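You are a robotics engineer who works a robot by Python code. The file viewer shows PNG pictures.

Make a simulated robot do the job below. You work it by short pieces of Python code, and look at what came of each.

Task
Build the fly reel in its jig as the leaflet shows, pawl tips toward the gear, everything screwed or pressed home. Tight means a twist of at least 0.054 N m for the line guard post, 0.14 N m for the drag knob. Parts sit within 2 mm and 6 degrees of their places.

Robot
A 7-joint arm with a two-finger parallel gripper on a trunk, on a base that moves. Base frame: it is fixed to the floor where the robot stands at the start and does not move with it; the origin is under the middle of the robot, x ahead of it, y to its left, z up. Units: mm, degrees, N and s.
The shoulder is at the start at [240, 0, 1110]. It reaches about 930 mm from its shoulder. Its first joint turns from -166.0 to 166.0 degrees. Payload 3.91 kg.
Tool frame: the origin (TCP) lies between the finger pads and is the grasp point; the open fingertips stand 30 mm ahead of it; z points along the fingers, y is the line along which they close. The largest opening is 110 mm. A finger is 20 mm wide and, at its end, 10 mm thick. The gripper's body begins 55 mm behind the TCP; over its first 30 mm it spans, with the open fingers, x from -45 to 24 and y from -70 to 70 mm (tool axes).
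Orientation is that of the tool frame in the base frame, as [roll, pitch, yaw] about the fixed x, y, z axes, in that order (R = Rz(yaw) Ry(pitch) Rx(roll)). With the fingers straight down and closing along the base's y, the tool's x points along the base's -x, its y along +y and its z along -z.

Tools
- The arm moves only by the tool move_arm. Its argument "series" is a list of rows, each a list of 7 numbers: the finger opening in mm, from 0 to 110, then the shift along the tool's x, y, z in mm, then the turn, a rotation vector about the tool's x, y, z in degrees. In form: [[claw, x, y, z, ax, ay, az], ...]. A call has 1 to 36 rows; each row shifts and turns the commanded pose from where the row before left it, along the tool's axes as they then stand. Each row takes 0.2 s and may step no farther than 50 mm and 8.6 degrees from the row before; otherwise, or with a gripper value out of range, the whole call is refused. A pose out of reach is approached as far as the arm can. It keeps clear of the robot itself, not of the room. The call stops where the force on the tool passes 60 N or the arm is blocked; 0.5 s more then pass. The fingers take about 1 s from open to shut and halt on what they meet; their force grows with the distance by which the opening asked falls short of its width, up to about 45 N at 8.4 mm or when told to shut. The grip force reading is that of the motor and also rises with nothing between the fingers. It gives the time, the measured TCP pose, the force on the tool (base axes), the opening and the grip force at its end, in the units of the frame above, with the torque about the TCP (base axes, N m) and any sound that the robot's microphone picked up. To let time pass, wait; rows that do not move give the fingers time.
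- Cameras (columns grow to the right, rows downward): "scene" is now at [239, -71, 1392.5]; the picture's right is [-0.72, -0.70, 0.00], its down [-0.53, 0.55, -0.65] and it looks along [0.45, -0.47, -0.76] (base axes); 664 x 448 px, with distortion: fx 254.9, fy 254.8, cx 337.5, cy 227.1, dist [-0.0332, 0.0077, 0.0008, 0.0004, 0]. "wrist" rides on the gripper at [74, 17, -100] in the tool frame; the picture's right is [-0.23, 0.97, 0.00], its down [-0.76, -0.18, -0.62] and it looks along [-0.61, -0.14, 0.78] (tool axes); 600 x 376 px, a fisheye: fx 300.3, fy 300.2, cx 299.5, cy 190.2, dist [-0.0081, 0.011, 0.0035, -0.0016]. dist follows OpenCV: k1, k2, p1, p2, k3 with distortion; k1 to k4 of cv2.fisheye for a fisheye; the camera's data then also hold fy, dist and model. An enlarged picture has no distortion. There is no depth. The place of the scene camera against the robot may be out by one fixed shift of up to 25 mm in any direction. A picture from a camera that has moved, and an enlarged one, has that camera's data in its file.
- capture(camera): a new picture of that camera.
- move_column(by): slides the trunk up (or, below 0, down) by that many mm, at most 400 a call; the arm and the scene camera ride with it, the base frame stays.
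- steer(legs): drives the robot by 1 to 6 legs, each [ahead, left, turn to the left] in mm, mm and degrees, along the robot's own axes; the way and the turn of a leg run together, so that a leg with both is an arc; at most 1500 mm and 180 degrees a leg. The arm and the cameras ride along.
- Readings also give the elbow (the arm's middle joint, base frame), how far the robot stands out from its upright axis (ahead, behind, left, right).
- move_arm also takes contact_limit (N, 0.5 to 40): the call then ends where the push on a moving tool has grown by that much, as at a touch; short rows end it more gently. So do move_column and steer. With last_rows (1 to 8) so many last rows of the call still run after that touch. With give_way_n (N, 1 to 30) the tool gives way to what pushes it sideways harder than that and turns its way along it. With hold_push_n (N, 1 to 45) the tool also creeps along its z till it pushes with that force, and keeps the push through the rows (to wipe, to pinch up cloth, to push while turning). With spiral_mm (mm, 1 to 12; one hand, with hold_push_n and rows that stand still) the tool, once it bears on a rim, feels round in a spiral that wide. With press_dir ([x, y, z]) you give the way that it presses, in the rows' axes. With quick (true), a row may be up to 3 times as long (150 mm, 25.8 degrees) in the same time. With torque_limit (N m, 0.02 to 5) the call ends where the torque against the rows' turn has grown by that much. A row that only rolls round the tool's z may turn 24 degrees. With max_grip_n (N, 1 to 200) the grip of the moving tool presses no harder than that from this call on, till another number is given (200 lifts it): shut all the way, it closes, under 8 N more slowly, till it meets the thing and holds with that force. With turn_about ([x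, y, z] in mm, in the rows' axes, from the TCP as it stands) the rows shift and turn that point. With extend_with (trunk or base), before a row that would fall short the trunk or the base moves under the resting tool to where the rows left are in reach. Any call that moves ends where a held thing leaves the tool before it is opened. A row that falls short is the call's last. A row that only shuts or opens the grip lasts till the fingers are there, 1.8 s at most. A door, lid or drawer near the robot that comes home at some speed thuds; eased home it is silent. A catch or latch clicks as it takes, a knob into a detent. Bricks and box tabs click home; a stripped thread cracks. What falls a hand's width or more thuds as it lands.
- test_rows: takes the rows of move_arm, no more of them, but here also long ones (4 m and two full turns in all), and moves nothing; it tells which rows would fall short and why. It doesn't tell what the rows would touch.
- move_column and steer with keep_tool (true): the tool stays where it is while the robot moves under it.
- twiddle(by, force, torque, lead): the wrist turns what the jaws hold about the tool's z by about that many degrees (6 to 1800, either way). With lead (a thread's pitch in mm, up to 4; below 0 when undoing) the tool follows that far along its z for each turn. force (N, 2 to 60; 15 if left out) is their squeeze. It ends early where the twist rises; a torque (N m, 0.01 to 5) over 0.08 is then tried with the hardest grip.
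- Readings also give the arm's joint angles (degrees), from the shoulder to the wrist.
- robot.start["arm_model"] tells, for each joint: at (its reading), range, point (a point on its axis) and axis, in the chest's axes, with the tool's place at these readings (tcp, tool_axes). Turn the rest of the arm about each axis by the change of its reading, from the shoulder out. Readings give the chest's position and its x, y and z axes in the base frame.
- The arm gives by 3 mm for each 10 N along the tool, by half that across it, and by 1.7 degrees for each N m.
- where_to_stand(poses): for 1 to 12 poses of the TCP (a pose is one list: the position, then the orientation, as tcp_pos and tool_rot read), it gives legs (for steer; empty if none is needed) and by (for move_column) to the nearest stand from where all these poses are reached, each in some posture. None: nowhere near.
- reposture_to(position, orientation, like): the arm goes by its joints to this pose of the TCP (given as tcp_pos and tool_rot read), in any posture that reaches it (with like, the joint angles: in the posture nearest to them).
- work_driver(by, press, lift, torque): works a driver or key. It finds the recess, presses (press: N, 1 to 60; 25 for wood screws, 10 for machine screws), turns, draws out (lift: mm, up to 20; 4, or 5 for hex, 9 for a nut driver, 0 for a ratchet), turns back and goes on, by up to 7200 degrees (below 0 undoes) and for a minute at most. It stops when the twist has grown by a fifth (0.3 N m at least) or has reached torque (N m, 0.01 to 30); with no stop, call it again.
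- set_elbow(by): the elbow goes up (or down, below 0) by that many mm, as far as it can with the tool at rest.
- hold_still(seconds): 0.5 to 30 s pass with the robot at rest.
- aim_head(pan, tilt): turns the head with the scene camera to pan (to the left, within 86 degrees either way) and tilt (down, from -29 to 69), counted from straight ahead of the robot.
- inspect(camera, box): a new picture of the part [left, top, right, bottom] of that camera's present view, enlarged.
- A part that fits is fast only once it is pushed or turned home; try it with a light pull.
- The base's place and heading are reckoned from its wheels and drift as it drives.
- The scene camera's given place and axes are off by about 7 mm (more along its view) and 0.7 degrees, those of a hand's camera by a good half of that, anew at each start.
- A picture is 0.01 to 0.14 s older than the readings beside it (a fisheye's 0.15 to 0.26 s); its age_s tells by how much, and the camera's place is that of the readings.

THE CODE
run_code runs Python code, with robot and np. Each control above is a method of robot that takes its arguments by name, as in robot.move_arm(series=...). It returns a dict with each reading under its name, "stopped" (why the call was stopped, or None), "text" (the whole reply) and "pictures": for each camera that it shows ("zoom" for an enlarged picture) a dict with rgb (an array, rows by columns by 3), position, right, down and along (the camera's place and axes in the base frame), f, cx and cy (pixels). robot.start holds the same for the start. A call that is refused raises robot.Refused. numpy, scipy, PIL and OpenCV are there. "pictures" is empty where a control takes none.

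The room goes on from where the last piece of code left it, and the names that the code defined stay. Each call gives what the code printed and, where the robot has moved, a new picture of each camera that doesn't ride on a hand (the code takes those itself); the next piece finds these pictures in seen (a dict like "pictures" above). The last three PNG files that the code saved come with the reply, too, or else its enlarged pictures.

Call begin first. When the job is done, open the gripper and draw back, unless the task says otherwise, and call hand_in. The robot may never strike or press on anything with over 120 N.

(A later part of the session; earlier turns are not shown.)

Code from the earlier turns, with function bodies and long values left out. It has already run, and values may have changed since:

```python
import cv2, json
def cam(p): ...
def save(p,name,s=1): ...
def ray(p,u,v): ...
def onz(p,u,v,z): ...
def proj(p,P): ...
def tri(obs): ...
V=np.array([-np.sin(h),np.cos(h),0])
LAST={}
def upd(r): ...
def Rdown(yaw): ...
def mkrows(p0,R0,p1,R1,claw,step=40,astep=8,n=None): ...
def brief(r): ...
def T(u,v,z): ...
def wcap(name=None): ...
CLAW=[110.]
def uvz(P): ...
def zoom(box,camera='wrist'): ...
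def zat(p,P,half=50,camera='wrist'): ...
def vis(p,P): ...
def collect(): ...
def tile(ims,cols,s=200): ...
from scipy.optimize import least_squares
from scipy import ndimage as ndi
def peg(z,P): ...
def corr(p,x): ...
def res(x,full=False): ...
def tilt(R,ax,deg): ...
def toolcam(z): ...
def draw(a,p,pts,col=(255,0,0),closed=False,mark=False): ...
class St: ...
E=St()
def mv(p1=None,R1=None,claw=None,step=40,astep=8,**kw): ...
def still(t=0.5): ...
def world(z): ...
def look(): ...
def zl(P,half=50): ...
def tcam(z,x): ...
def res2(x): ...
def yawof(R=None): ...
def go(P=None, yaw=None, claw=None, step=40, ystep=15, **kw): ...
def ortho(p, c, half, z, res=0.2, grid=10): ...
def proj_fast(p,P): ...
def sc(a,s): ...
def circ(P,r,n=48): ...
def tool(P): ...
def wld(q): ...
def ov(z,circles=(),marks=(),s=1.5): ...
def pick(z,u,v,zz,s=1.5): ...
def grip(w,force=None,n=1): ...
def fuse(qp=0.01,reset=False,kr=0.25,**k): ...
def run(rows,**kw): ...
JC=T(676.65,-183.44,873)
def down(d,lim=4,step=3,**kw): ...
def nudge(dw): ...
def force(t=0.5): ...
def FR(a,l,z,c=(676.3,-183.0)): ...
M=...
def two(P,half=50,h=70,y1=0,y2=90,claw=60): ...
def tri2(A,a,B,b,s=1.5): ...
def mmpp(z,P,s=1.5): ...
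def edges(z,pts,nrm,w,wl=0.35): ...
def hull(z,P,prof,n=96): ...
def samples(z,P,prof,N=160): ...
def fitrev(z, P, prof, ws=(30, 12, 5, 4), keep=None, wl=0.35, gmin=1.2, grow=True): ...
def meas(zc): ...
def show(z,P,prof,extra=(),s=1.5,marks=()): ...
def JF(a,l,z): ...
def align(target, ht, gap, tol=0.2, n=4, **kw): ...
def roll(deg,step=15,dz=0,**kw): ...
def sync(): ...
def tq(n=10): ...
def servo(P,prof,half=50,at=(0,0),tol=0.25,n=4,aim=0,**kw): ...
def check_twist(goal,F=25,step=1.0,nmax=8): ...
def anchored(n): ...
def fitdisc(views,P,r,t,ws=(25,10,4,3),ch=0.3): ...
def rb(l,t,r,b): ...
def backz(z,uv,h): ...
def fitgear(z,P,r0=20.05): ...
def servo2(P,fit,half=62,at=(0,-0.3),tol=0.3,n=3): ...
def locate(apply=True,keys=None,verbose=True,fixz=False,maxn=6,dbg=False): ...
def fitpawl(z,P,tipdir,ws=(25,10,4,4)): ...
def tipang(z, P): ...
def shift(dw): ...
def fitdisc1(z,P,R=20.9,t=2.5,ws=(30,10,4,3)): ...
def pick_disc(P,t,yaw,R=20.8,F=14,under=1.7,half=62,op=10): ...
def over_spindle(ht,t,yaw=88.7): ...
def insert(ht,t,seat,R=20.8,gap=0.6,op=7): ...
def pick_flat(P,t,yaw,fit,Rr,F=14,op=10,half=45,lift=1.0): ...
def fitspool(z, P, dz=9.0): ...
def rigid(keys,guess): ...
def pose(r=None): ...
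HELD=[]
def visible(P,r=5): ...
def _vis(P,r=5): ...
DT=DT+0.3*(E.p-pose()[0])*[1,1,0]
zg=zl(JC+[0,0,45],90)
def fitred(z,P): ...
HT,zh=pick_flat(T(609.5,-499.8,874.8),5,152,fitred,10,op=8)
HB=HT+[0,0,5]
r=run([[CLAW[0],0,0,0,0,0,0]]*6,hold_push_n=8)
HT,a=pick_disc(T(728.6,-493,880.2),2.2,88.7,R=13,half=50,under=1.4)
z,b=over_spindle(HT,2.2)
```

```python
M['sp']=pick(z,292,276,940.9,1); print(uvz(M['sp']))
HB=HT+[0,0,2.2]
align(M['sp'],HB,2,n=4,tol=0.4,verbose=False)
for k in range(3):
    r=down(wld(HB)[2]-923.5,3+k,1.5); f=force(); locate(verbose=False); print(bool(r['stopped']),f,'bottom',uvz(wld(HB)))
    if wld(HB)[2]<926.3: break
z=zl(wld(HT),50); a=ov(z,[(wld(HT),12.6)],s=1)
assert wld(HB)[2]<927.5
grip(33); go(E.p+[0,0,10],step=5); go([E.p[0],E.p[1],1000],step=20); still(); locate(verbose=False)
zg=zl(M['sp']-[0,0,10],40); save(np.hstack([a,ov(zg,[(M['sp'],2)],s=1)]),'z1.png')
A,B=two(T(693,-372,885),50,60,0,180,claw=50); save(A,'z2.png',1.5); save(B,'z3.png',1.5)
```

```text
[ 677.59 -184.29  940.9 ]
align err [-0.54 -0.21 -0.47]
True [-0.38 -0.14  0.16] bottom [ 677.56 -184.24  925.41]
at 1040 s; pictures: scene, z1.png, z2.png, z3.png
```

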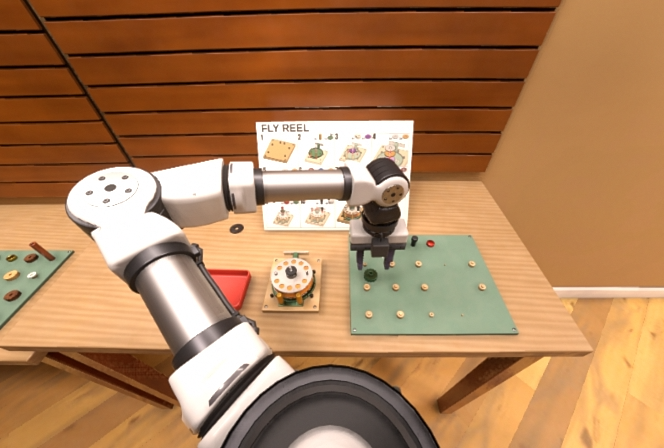

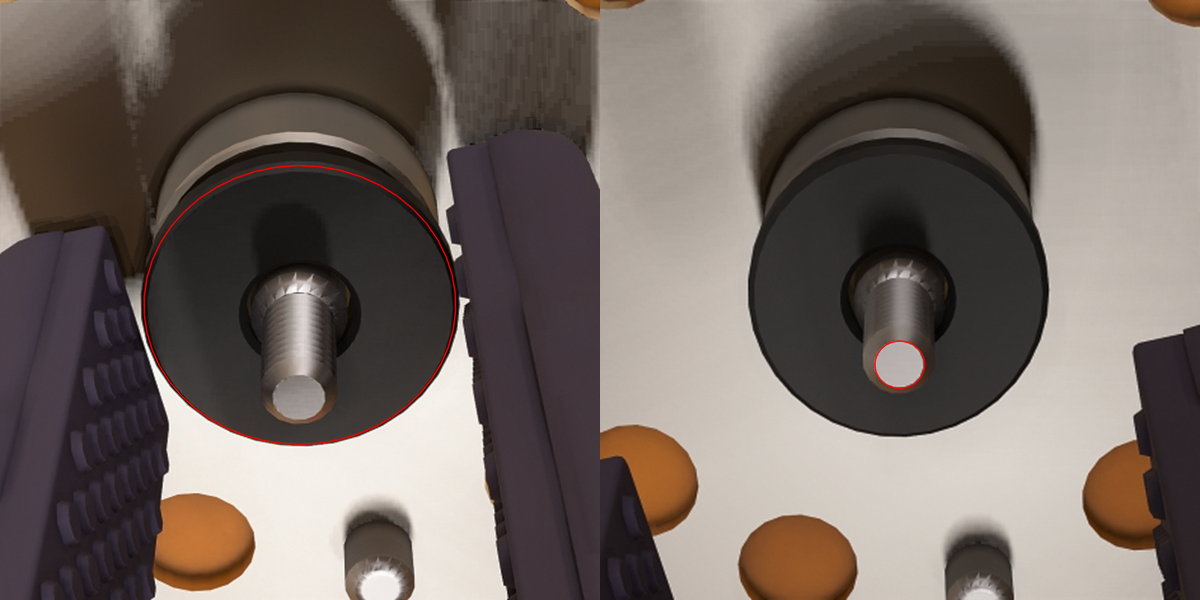

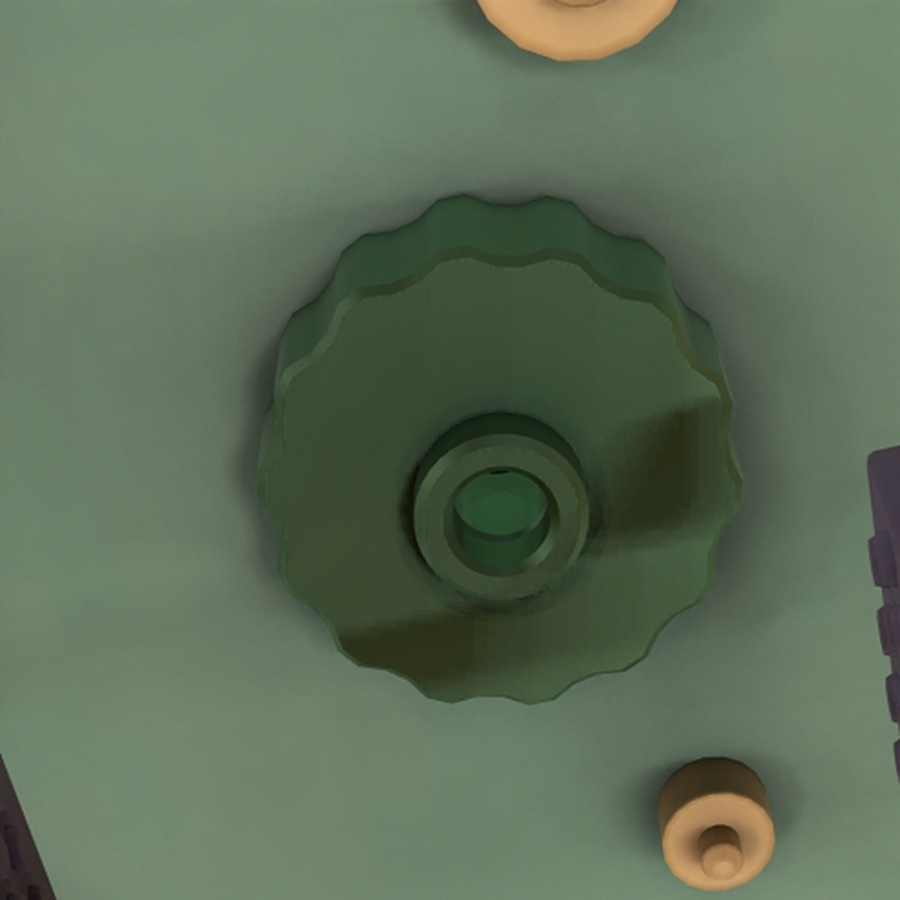

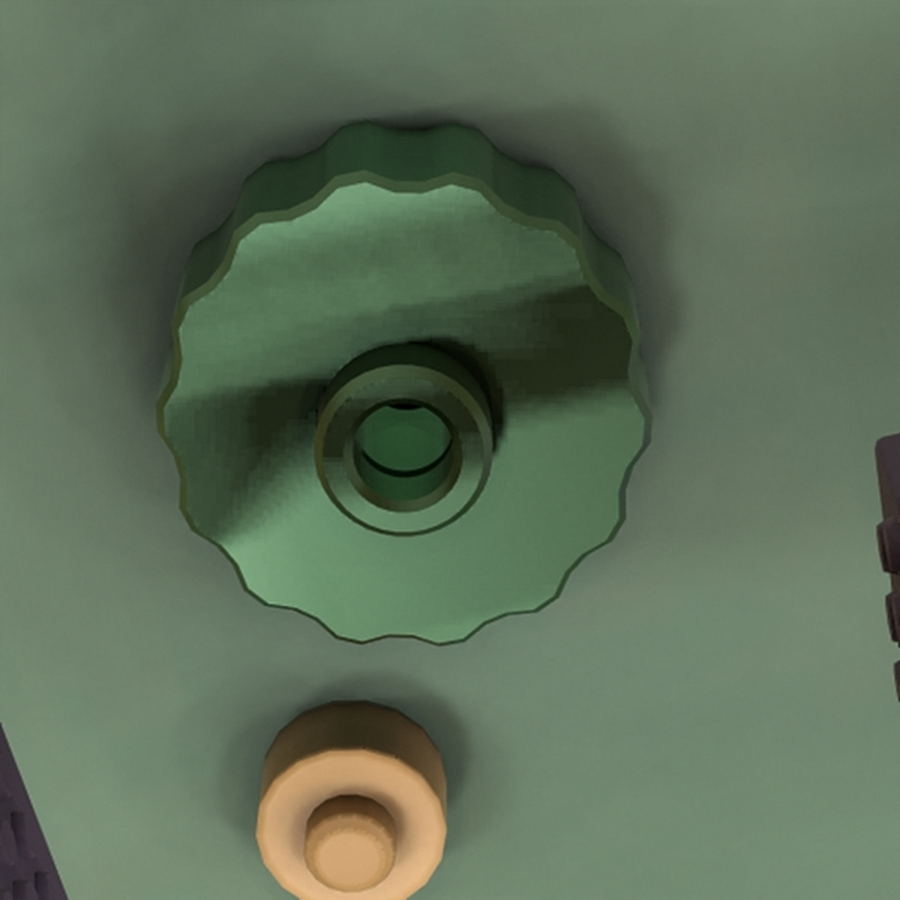

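```python
PK=tri2(A,(501,521),B,(404,454))
t1=tri2(A,(452,702),B,(457,179)); t2=tri2(A,(533,703),B,(366,176)); print(np.linalg.norm((t1-PK)[:2]),np.linalg.norm((t2-PK)[:2]))
for t in(t1,t2): d=uvz(t-PK); print(np.degrees(np.arctan2(d[1],d[0])))
print('boss',177*mmpp(B,PK),'bore',98*mmpp(B,PK))
Pb=pick(B,404,454,PK[2]); hb_=PK[2]-(t1[2]+t2[2])/2; print(hb_)
save(ov(B,[(Pb,5.3),(Pb-[0,0,hb_],16.8),([Pb[0],Pb[1],870],16.8,(0,0,255))]),'z1.png')
```

```text
[ 696.01 -369.34  886.61] [0.32, 0.32]
[ 711.04 -376.18  881.76] [0.45, 0.45]
[ 712.49 -370.49  881.63] [0.53, 0.53]
16.513632880615255 16.520400267283563
-24.48822052679399
-4.009718071429995
boss 11.713164844451049 bore 6.485255111616965
4.915735310686273
at 1040 s; pictures: z1.png
```

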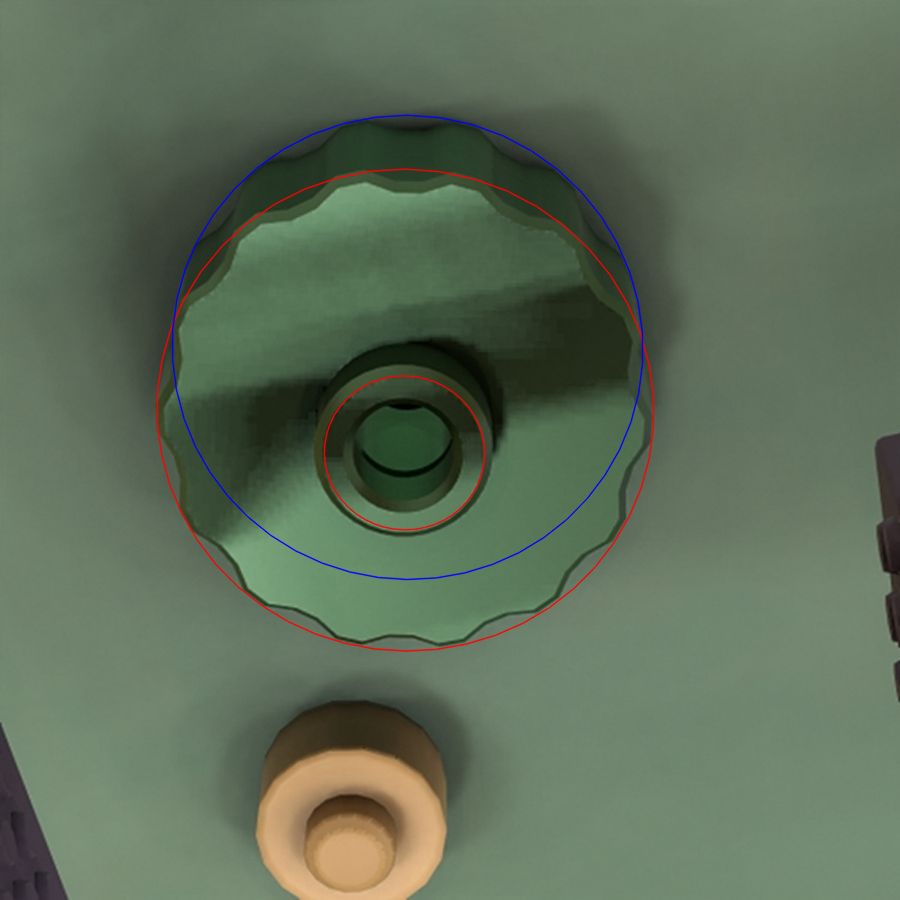

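```python
KNOB=[(15.9,-5),(16.25,-5.5),(16.25,-16.5),(15.9,-17)]
fitk=lambda z,P:fitrev(z,P,KNOB,ws=(30,14,10,10),wl=0.6,grow=False)
PK=Pb.copy(); print(fitk(B,PK)[0]-PK)
go([PK[0],PK[1],925],165.8,claw=44,step=10); PK,z=servo2(PK,fitk,half=55,n=2,tol=0.8)
go([E.p[0],E.p[1],904],step=6,contact_limit=4); r=down(8,2,1); zt=E.p[2]; print(bool(r['stopped']),'tips at',zt-30)
nudge([0,0,2.5]); PK[2]=zt-30.6+17
PK,z=servo2(PK,fitk,half=55,n=4,tol=0.35,at=(0,-0.2))
save(show(z,PK,KNOB,[(PK,5.3),(PK,3.8)]),'z1.png')
```

```text
[-0.16  0.06  0.  ]
  servo [ 0.68 -0.33 38.67] {'inl': 33, 'n': 159, 'grow': np.float64(0.0)}
True tips at 869.8
  servo [-0.43 -0.35 16.2 ] {'inl': 28, 'n': 159, 'grow': np.float64(0.0)}
  servo [-0.28 -0.21 16.14] {'inl': 27, 'n': 160, 'grow': np.float64(0.0)}
at 1047 s; pictures: scene, z1.png
```

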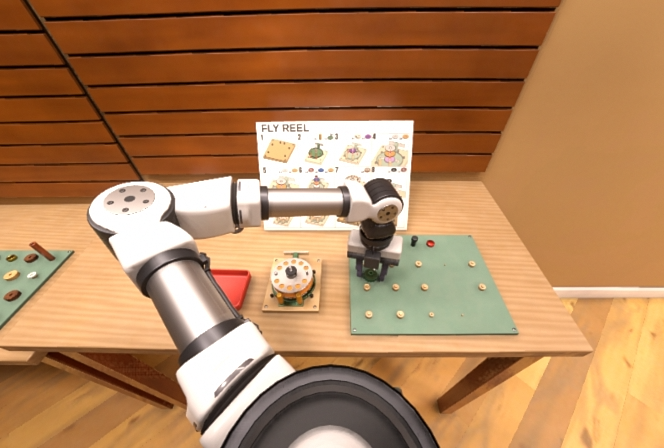

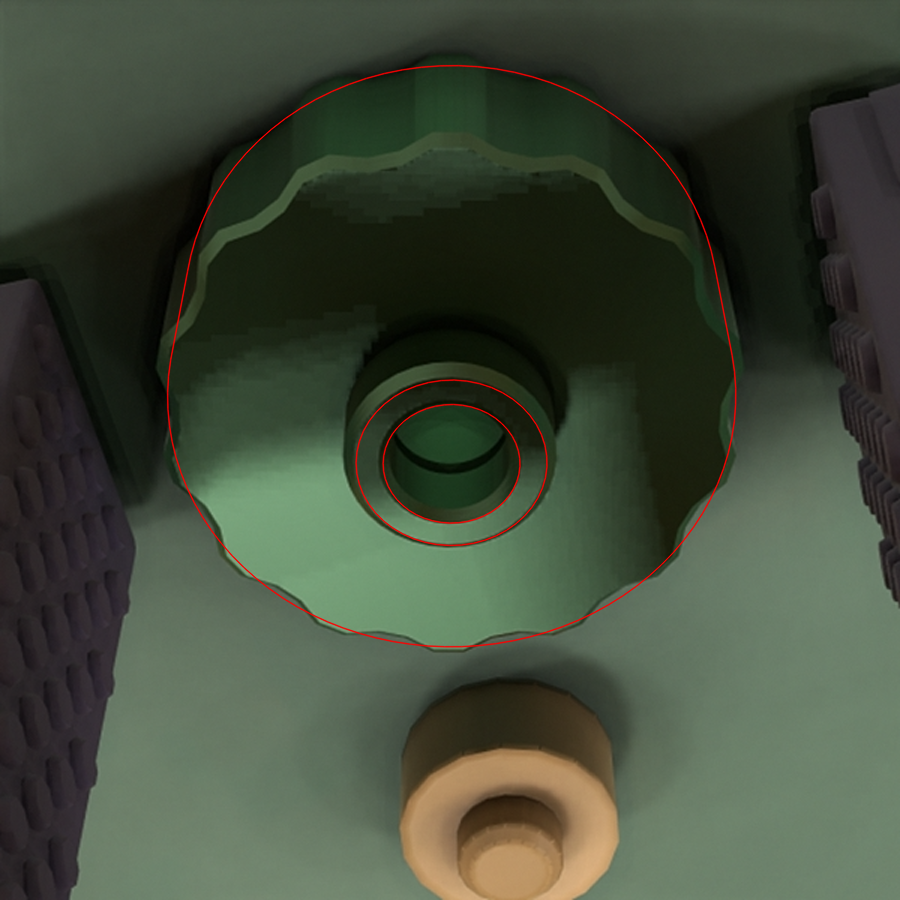

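```python
HT=tool(PK)
grip(37); grip(0,22); print(LAST['gripper_width'],LAST['finger_force'],force())
go(E.p+[0,0,15],step=4); go([E.p[0],E.p[1],1000],step=20)
HELD[:]=[(17,21),(17,33)]
dirv=-V
go(M['sp']+dirv*22+[0,0,48],268.7,step=25); still(); print(LAST['joint angles']); locate(dbg=True)
z=zl(wld(HT+[9,0,8]),65); save(ov(z,[(M['sp'],2),(wld(HT),5.3),(wld(HT),3.8)]),'z1.png')
```

```text
33.1 19.1 [ 0.14 -0.11  0.19]
[-80.6, 108.0, 83.1, 130.2, 72.0, 83.7, -138.5]
  locate [-0.97 -0.97  0.2 ] [('tl', 0.15), ('sfr', 0.15)] [('tr', 63, 2.33)]
at 1055 s; pictures: scene, z1.png
```

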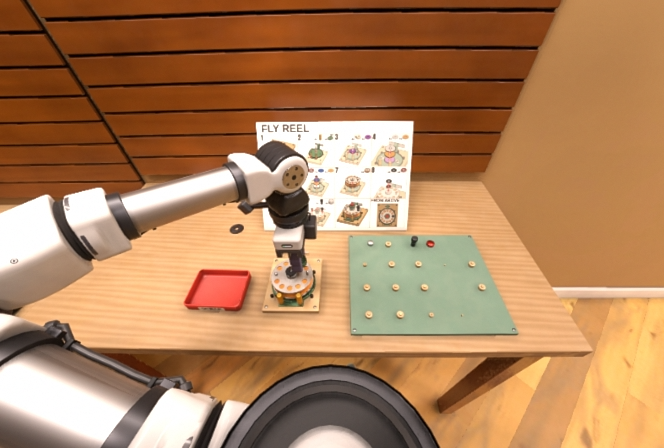

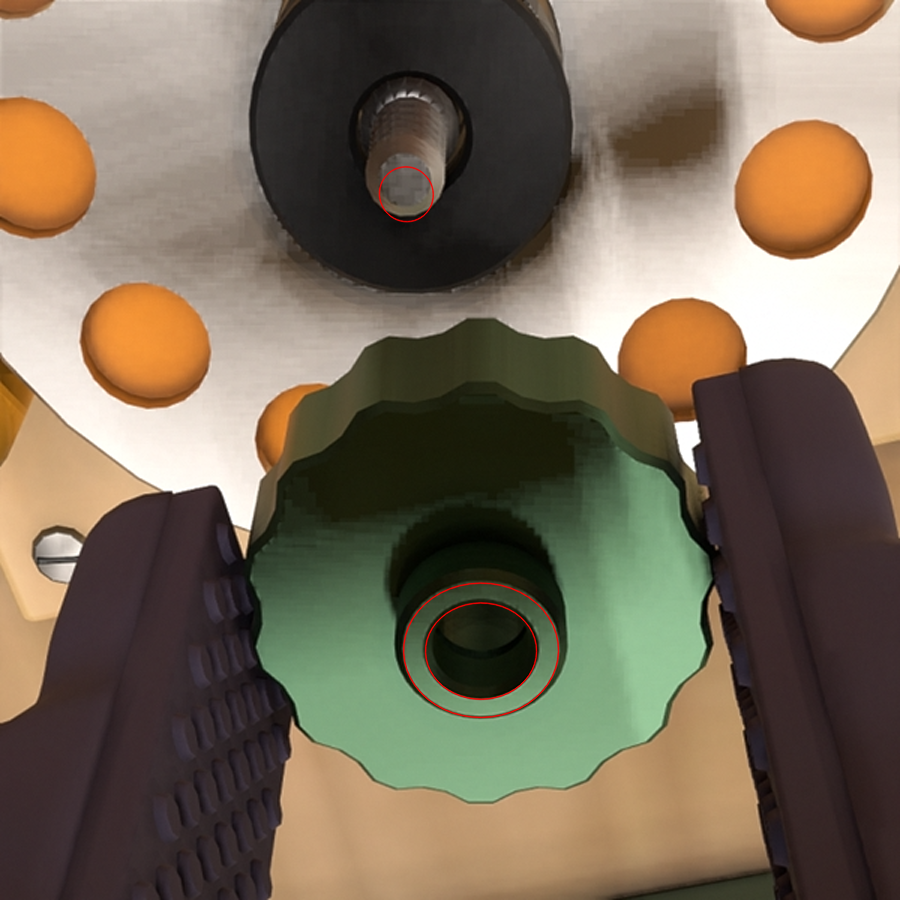

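```python
HT=tool(pick(z,481,650,wld(HT)[2])); HB=HT+[0,0,17]; print(HT)
sp=pick(z,406,181,940.9)
def spool_c():
    z=zl(T(677.4,-184,911.7),125); Q,i=fitspool(z,T(677.4,-184,920.6)); return Q,i,z
Q,i,_=spool_c(); print(uvz(Q),i,uvz(sp)); dsp=(sp-Q)*[1,1,0]; print(uvz(dsp))
def align_spool(rel,ztop,ht,gap,n=5,tol=0.3):
    for k in range(n+1):
        Q,i,z=spool_c(); tgt=np.array([Q[0],Q[1],ztop+gap])+rel; e=tgt-wld(ht); print('  err',uvz(e),i)
        if (np.linalg.norm(e[:2])<tol and abs(e[2])<1) or k==n: return e
        if np.linalg.norm(e)>6: go(E.p+e,step=8)
        else: shift(e)
        still()
align_spool(dsp,940.9,HB,2)
r=down(14,3,1); print(bool(r['stopped']),force()); locate(); print('bottom',uvz(wld(HB)))
z=zl(wld(HT),65); save(ov(z,[(wld(HT),5.3)]),'z1.png')
```

```text
[-0.17 -0.15 16.14]
[ 677.89 -183.19  920.6 ] {'n': 8, 'r': 35.8, 'ph30': 29.1} [ 677.86 -183.38  940.9 ]
[-0.03 -0.2   0.  ]
  err [ -0.09  22.34 -11.83] {'n': 8, 'r': 35.78, 'ph30': 29.12}
  err [-1.06 -0.03  0.06] {'n': 6, 'r': 36.01, 'ph30': 29.17}
  err [-0.58  0.13 -0.03] {'n': 6, 'r': 35.95, 'ph30': 29.15}
  err [ 0.55  0.32 -0.05] {'n': 7, 'r': 35.81, 'ph30': 29.28}
  err [-0.59  0.05 -0.02] {'n': 6, 'r': 35.99, 'ph30': 29.11}
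  err [-0.39  0.21 -0.11] {'n': 6, 'r': 35.87, 'ph30': 29.13}
True [0.09 0.15 0.04]
  locate [-1.44  0.45  1.13] [('nl', 0.2), ('fl', 0.23), ('tl', 0.11), ('sfr', 0.32)] 
bottom [ 678.24 -183.96  938.73]
at 1064 s; pictures: scene, z1.png
```

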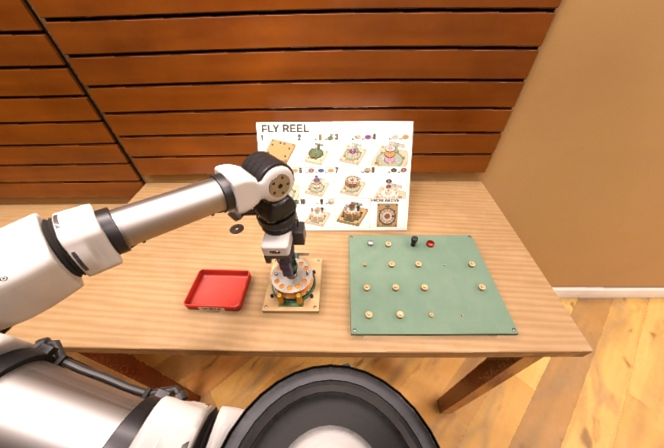

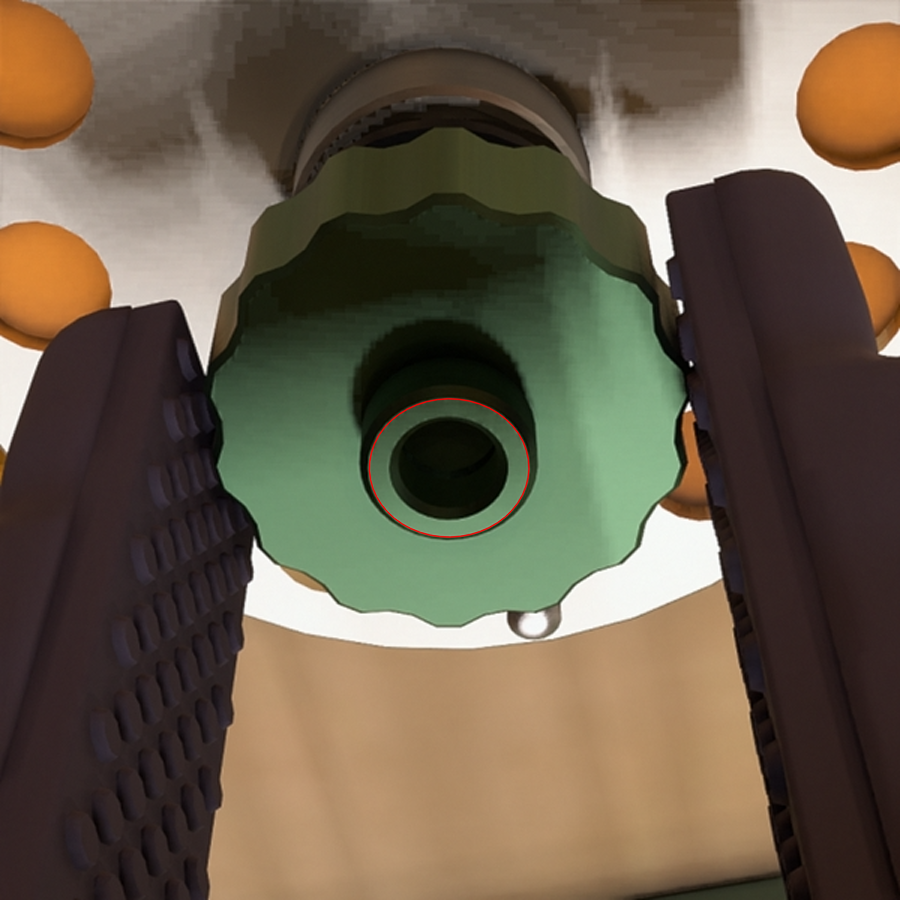

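```python
r=roll(270,hold_push_n=3,torque_limit=0.1); brief(r); still(); locate(); print('bottom z',uvz(wld(HB)),force(),E.yaw,LAST['joint angles'])
Q,i,z=spool_c(); print(uvz(Q),i); save(z,'z1.png',1.5)
```

```text
{'time_s': 1068.1, 'tcp_pos': [537.7, -445.7, 966.6], 'tool_rot': [179.9, -0.2, 154.0], 'contact_force': [-2.6, 0.3, 2.3], 'torque': [0.11, -0.15, 0.01], 'gripper_width': 32.0, 'finger_force': 20.7, 'stopped': None}
    ["joints allow a turn about the tool's z of: [40.0, -300.0]"]
  locate [-0.69 -0.47 -0.15] [('nr', 0.22), ('snr', 0.22)] 
bottom z [ 677.21 -183.34  933.61] [-0.18 -0.57  2.72] -1.4842513268067314 [-80.6, 88.9, 78.5, 129.9, 83.3, 99.6, 131.9]
[ 677.97 -183.14  920.6 ] {'n': 5, 'r': 35.94, 'ph30': 29.91}
at 1069 s; pictures: scene, z1.png
```

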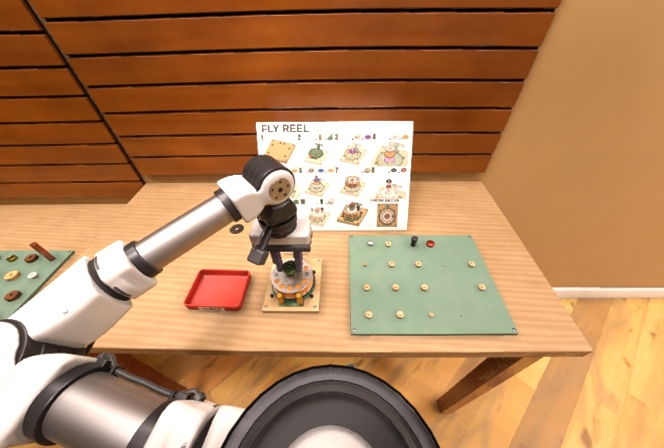

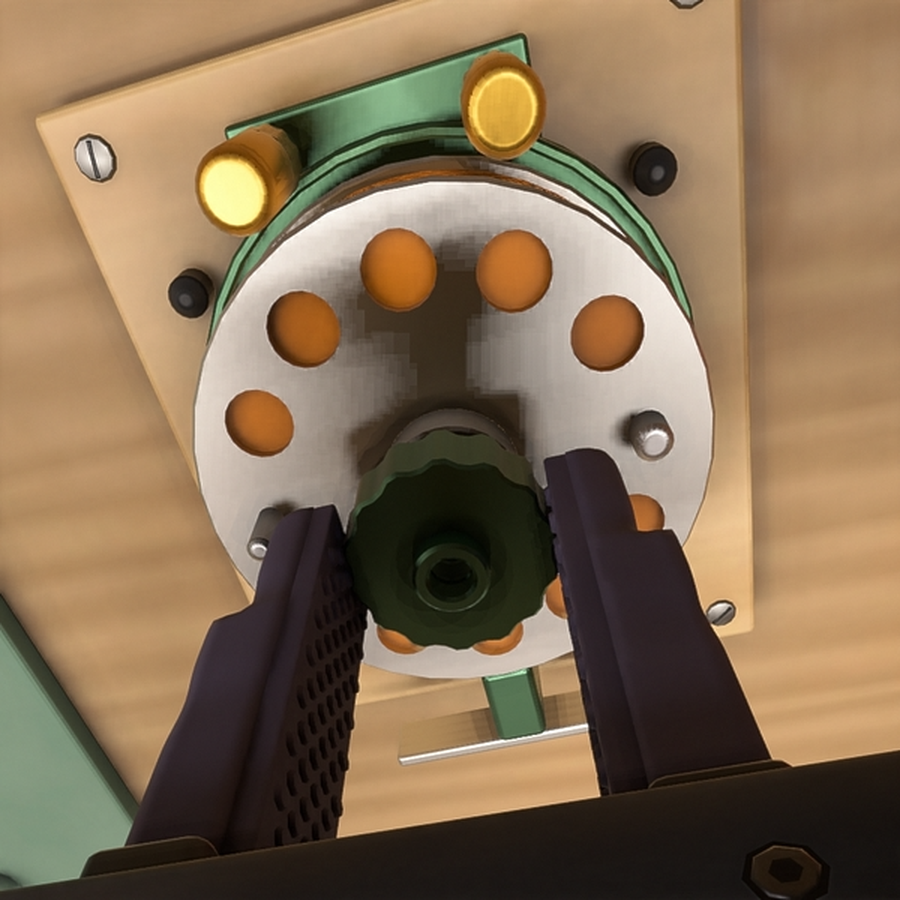

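```python
HELD[:]=[]
def knob_state():
    still(); locate(verbose=False); Q,i,z=spool_c(); z2=zl(wld([0,0,20]),60)
    print('tcp',uvz(E.p),'yaw',round(E.yaw,1),'spool',uvz(Q),i); return z,z2
r=upd(robot.twiddle(by=540,force=15,torque=0.18,lead=1.0)); brief(r); sync()
z,z2=knob_state(); save(np.hstack([z['rgb'],z2['rgb']]),'z1.png')
```

```text
{'time_s': 1107.5, 'tcp_pos': [540.3, -445.6, 964.7], 'tool_rot': [-179.7, -0.2, 153.7], 'contact_force': [-0.4, -0.2, -1.0], 'torque': [0.01, 0.0, -0.03], 'gripper_width': 49.2, 'finger_force': 0.1, 'stopped': None}
    ['mean force: [0.05, 0.1, -0.15]', 'fingers rolled: 540.0', 'strokes: 4']
tcp [ 678.28 -182.98  963.97] yaw -1.9 spool [ 678.35 -182.99  920.6 ] {'n': 8, 'r': 35.88, 'ph30': 28.3}
at 1108 s; pictures: scene, z1.png
```

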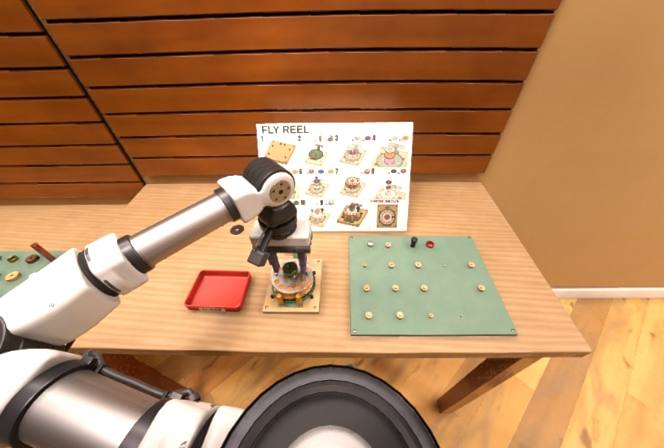

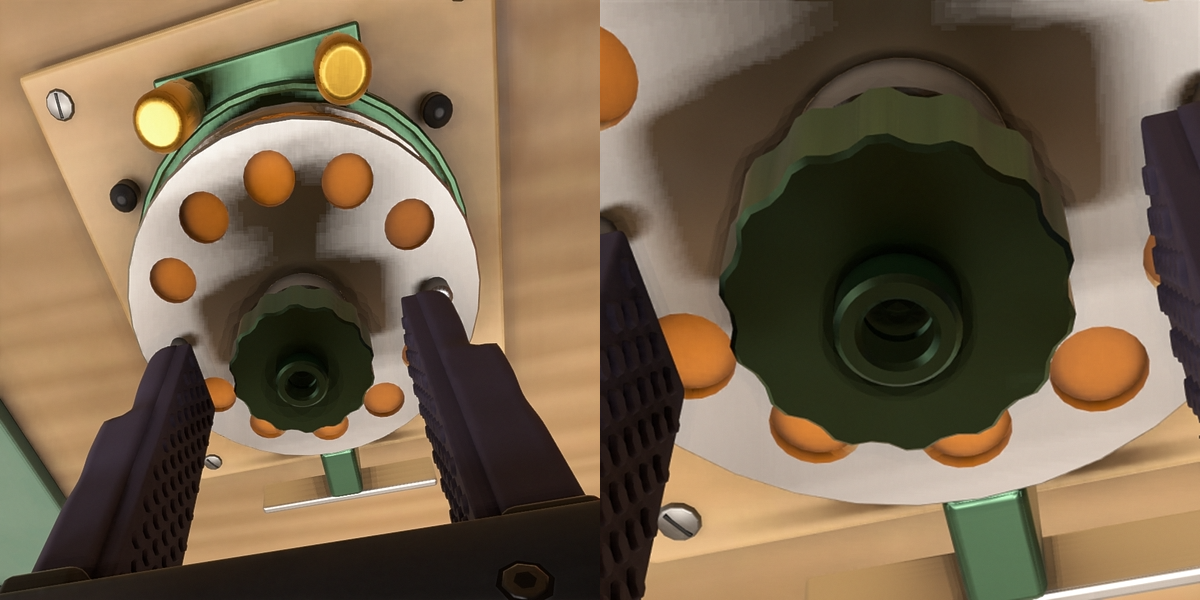

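```python
def height_on_axis(z,u,v,axis,s=1):
    o,d=ray(z,*sc((u,v),s)); t=((axis-o)[:2]@d[:2])/(d[:2]@d[:2]); return (o+d*t)[2]
Q=T(678.35,-182.99,0); print('boss top',height_on_axis(z2,299,337,Q))
for k in range(3):
    r=upd(robot.twiddle(by=540,force=15,torque=0.18,lead=1.0)); brief(r); sync()
    z,z2=knob_state()
    if r['stopped'] or E.p[2]<960: break
save(np.hstack([z['rgb'],z2['rgb']]),'z1.png')
```

```text
boss top 948.1145068875458
{'time_s': 1148.3, 'tcp_pos': [537.5, -445.3, 963.0], 'tool_rot': [-179.9, -0.1, 152.9], 'contact_force': [0.5, 0.5, -0.4], 'torque': [0.03, -0.01, 0.0], 'gripper_width': 50.6, 'finger_force': 0.1, 'stopped': None}
    ['mean force: [0.07, -0.27, -0.29]', 'fingers rolled: 540.0', 'strokes: 4']
tcp [ 677.06 -182.7   961.68] yaw -2.7 spool [ 677.41 -182.87  920.6 ] {'n': 8, 'r': 35.71, 'ph30': 27.87}
{'time_s': 1178.5, 'tcp_pos': [539.0, -445.7, 963.4], 'tool_rot': [-180.0, -0.1, -166.2], 'contact_force': [0.2, -0.1, -0.4], 'torque': [-0.01, 0.01, 0.0], 'gripper_width': 49.4, 'finger_force': 0.0, 'stopped': 'the twist at the wrist rose to the torque asked for'}
    ['mean force: [-0.12, -0.03, -0.05]', 'fingers rolled: 161.0', 'strokes: 3', 'stopped: the twist at the wrist rose to the torque asked for']
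tcp [ 677.07 -183.19  961.63] yaw 38.2 spool [ 677.82 -182.67  920.6 ] {'n': 8, 'r': 35.9, 'ph30': 28.83}
at 1179 s; pictures: scene, z1.png
```

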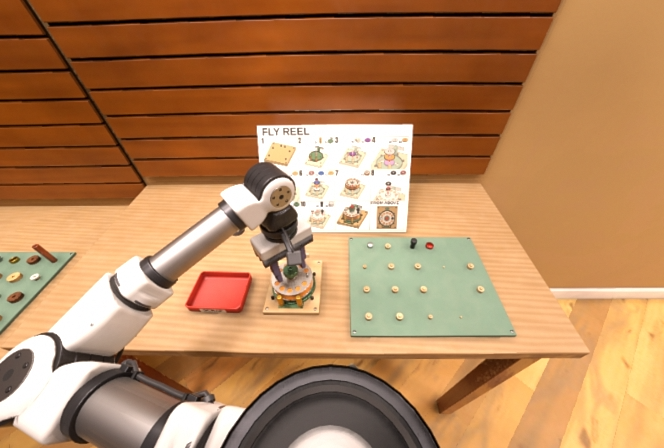

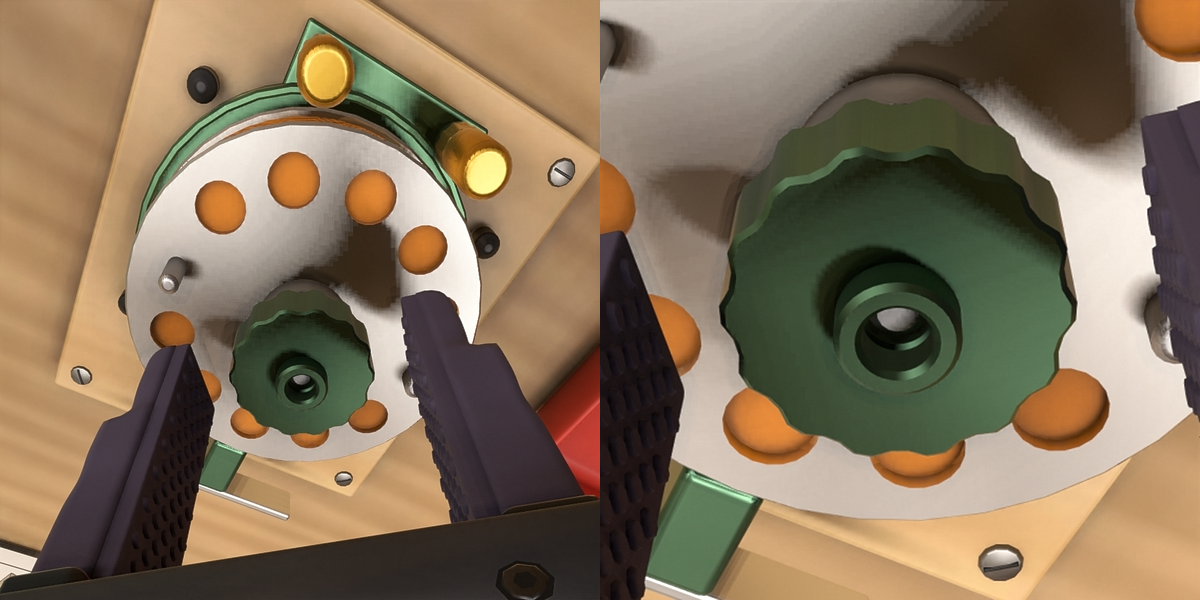

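```python
Q,i,_=spool_c(); print('boss top',height_on_axis(z2,298,343,Q))
Pk=np.array([Q[0],Q[1],945.0]); Pk,z=servo2(Pk,fitk,half=55,n=3,tol=0.4,at=(0,-0.2))
t=check_twist(0.17,F=35,step=0.7,nmax=10)
z=zl(wld([0,0,20]),60); save(z,'z1.png',1.5)
```

```text
boss top 945.4656136333587
  servo [-1.14 -0.34 16.63] {'inl': 50, 'n': 160, 'grow': np.float64(0.0)}
  servo [ 0.56 -0.33 16.74] {'inl': 46, 'n': 160, 'grow': np.float64(0.0)}
  servo [ 0.5  -0.13 16.86] {'inl': 45, 'n': 160, 'grow': np.float64(0.0)}
shut (array([-0.022,  0.   ,  0.018]), np.float64(0.010897247358851683), array([ 0.05 ,  0.43 , -0.052])) 31.7
0.7 0.12 [0.415 0.698 0.102]
1.4 0.289 [1.459 2.901 0.192]
at 1200 s; pictures: scene, z1.png
```

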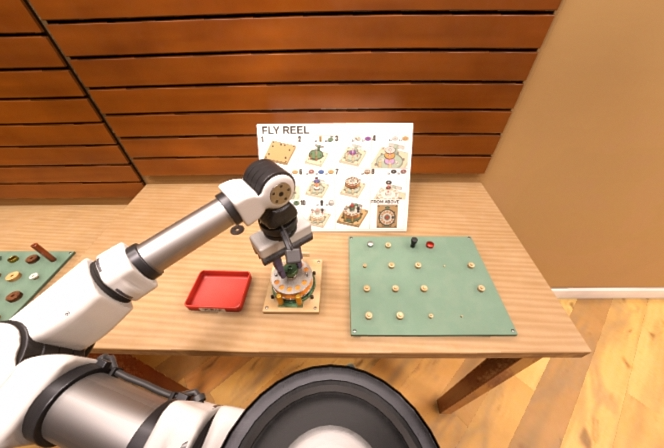

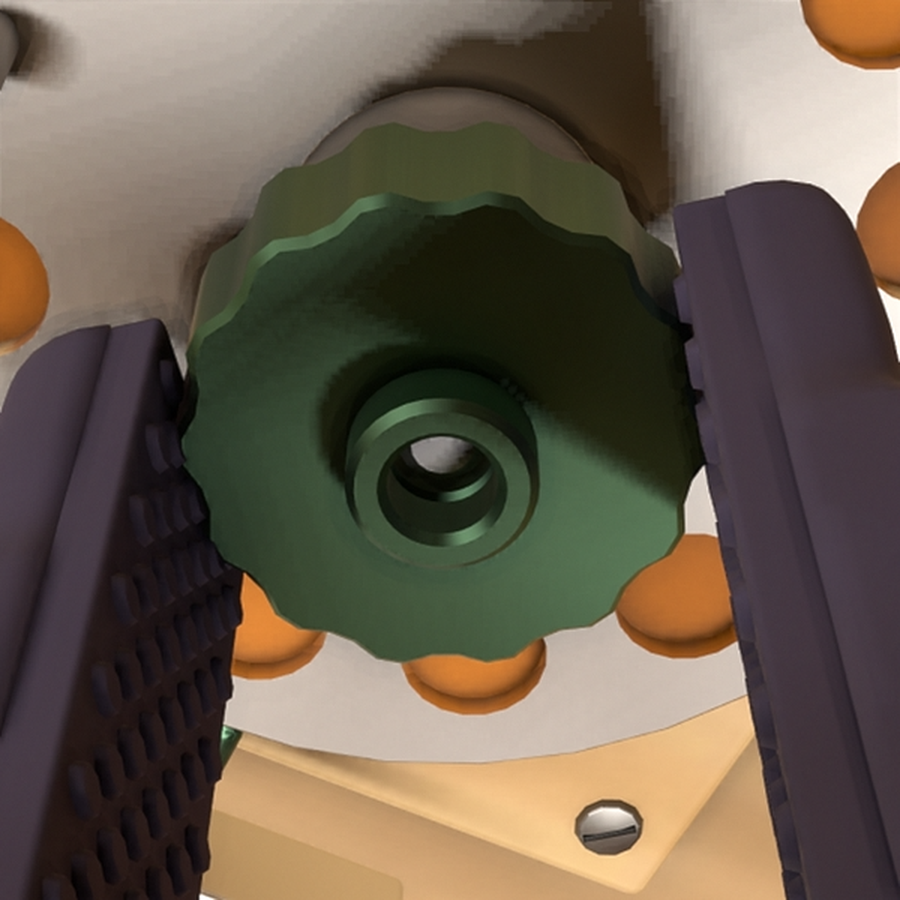

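```python
print(tq(6))
SND=[]
_upd=upd
def upd(r):
    for l in r['text'].split('\n'):
        if any(w in l.lower() for w in('sound','heard','click','thud','crack')): SND.append((r.get('time_s'),l)); print('!!',l)
    return _upd(r)
roll(-1.1); print(tq(4)); grip(42); go(E.p+[0,0,10],step=5); go([E.p[0],E.p[1],1005],step=20)
A,B=two(T(790,-540,878),45,60,0,90,claw=44); save(np.hstack([A['rgb'],B['rgb']]),'z2.png')
go(E.p+[0,0,30]); go(T(735,-540,965),0); still(); C=zl(T(790,-540,874),35); save(C,'z3.png')
```

```text
(array([ 0.07, -0.04,  0.27]), np.float64(0.009428090415820626), array([1.43, 3.16, 0.24]))
(array([ 0.01, -0.03,  0.08]), np.float64(0.010897247358851685), array([ 1.5 ,  1.6 , -0.02]))
at 1219 s; pictures: scene, z2.png, z3.png
```

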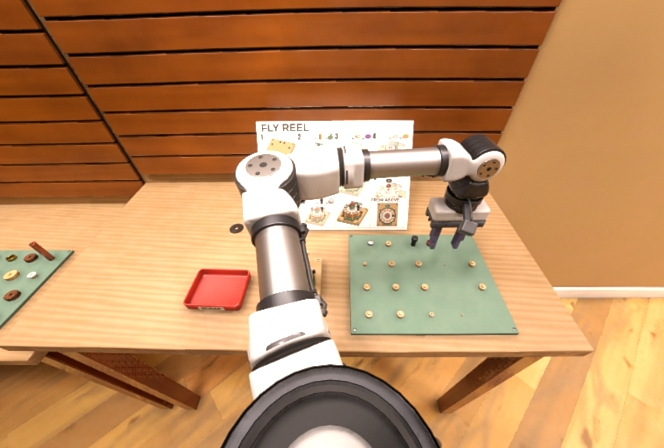

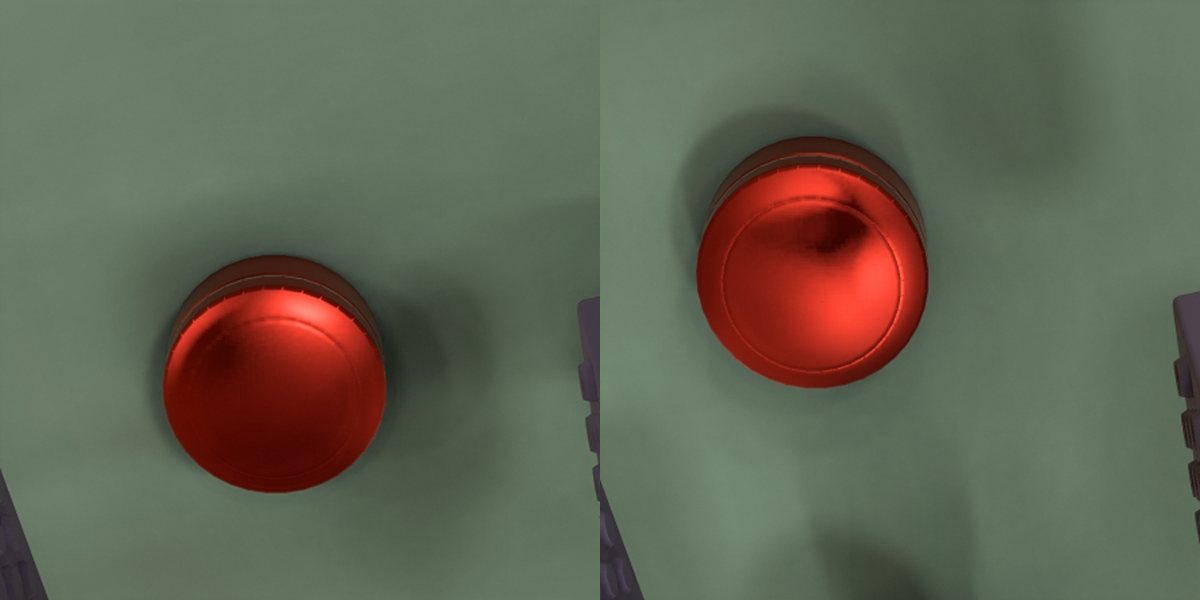

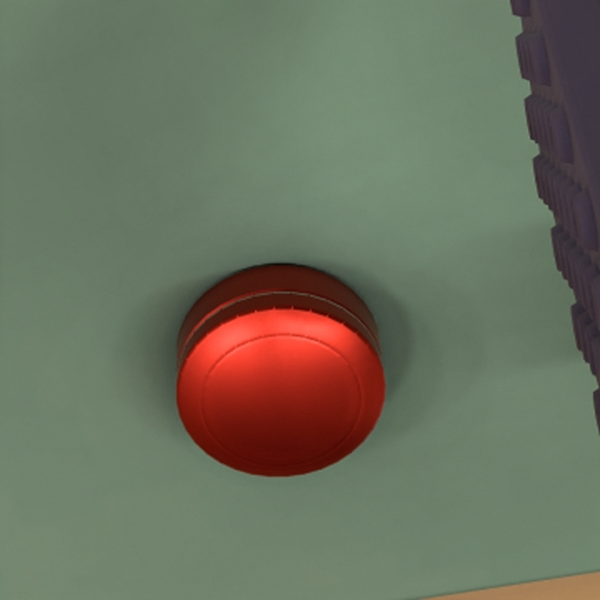

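```python
def best_prof(views,P0,mk,Rs,hs,zb=869.7,wl=0.2):
    res=[]
    for R_ in Rs:
        for h in hs:
            sc_=0;Ps=[]
            for z in views:
                Q,i=fitrev(z,[P0[0],P0[1],zb+h],mk(R_,h),ws=(60,25,8,3),wl=wl,grow=False); sc_+=i['inl']; Ps.append(uvz(Q))
            res.append((sc_,R_,h,Ps))
    res.sort(key=lambda a:-a[0]); 
    for a in res[:3]: print(a)
    return res[0]
mkcap=lambda R_,h:[(R_*0.77,0),(R_,-1),(R_,-h+0.4),(R_-0.4,-h)]
P0=onz(B,212,283,878)
b=best_prof([A,B,C],P0,mkcap,[9.8,10,10.2,10.4],[7,7.5,8,8.5,9,9.5,10])
CAP=mkcap(b[1],b[2]); hC=b[2]; RC=b[1]; PC=T(*b[3][1])
save(np.hstack([show(Z,T(*p),CAP,s=1) for Z,p in zip((B,C),b[3][1:])]),'t.png')
```

```text
(458, 10.4, 8.5, [array([ 797.09, -543.98,  878.2 ]), array([ 796.89, -544.75,  878.2 ]), array([ 797.73, -543.13,  878.2 ])])
(422, 10.2, 9.5, [array([ 796.84, -543.89,  879.2 ]), array([ 796.81, -544.98,  879.2 ]), array([ 797.39, -543.09,  879.2 ])])
(413, 10.4, 9, [array([ 797.  , -543.95,  878.7 ]), array([ 796.88, -544.79,  878.7 ]), array([ 797.58, -543.12,  878.7 ])])
at 1219 s; pictures: t.png
```

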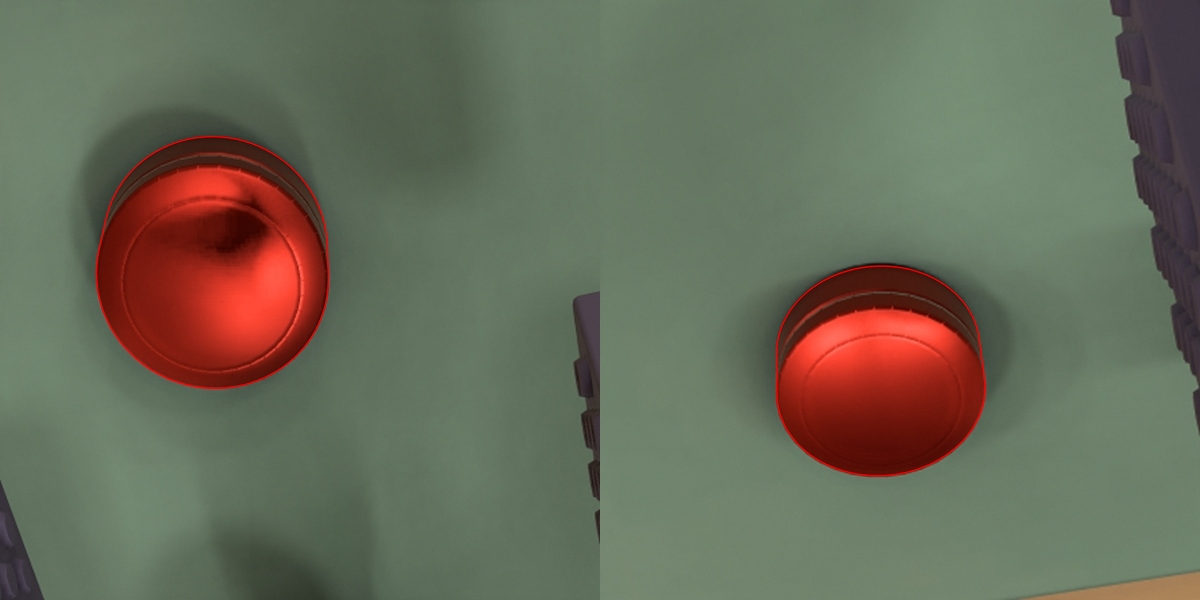

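```python
fitc=lambda z,P:fitrev(z,P,CAP,ws=(40,15,5,3),wl=0.2,grow=False)
HT,zh=pick_flat(PC,hC+0.0,88.7,fitc,RC,F=30,op=9,lift=1.3)
HB=HT+[0,0,hC]; a=show(zh,wld(HT),CAP,s=1)
PB_=T(677.6,-182.9,945.2)
go([E.p[0],E.p[1],1005],step=20); go(PB_+V*20+[0,0,48],88.7,step=25); still(); locate(); Q,i,_=spool_c(); print(uvz(Q),i)
z=zl(wld(HT+[9,0,8]),60); save(a,'z1.png'); save(ov(z,[([Q[0],Q[1],945.2],5.3),([Q[0],Q[1],945.2],3.8)]),'z2.png')
```

```text
servo [-2.51 -1.94 40.03] {'inl': 147, 'n': 160, 'grow': np.float64(0.0)}
  servo [-0.01 -0.53 40.18] {'inl': 154, 'n': 160, 'grow': np.float64(0.0)}
True tips at 869.9
  servo [ 0.71 -0.55 22.8 ] {'inl': 151, 'n': 160, 'grow': np.float64(0.0)}
  servo [ 0.73 -0.58 22.78] {'inl': 154, 'n': 160, 'grow': np.float64(0.0)}
  servo [-0.37  0.36 22.91] {'inl': 152, 'n': 160, 'grow': np.float64(0.0)}
grip 19.8 26.6 [-0.08  0.42 -0.06]
held [-0.46 -0.25 22.91] {'inl': 93, 'n': 149, 'grow': np.float64(0.0)}
  locate [-0.28 -0.44  0.83] [('tr', 0.17), ('snl', 0.16)] 
[ 677.19 -183.45  920.6 ] {'n': 10, 'r': 35.73, 'ph30': 28.97}
at 1241 s; pictures: scene, z1.png, z2.png
```

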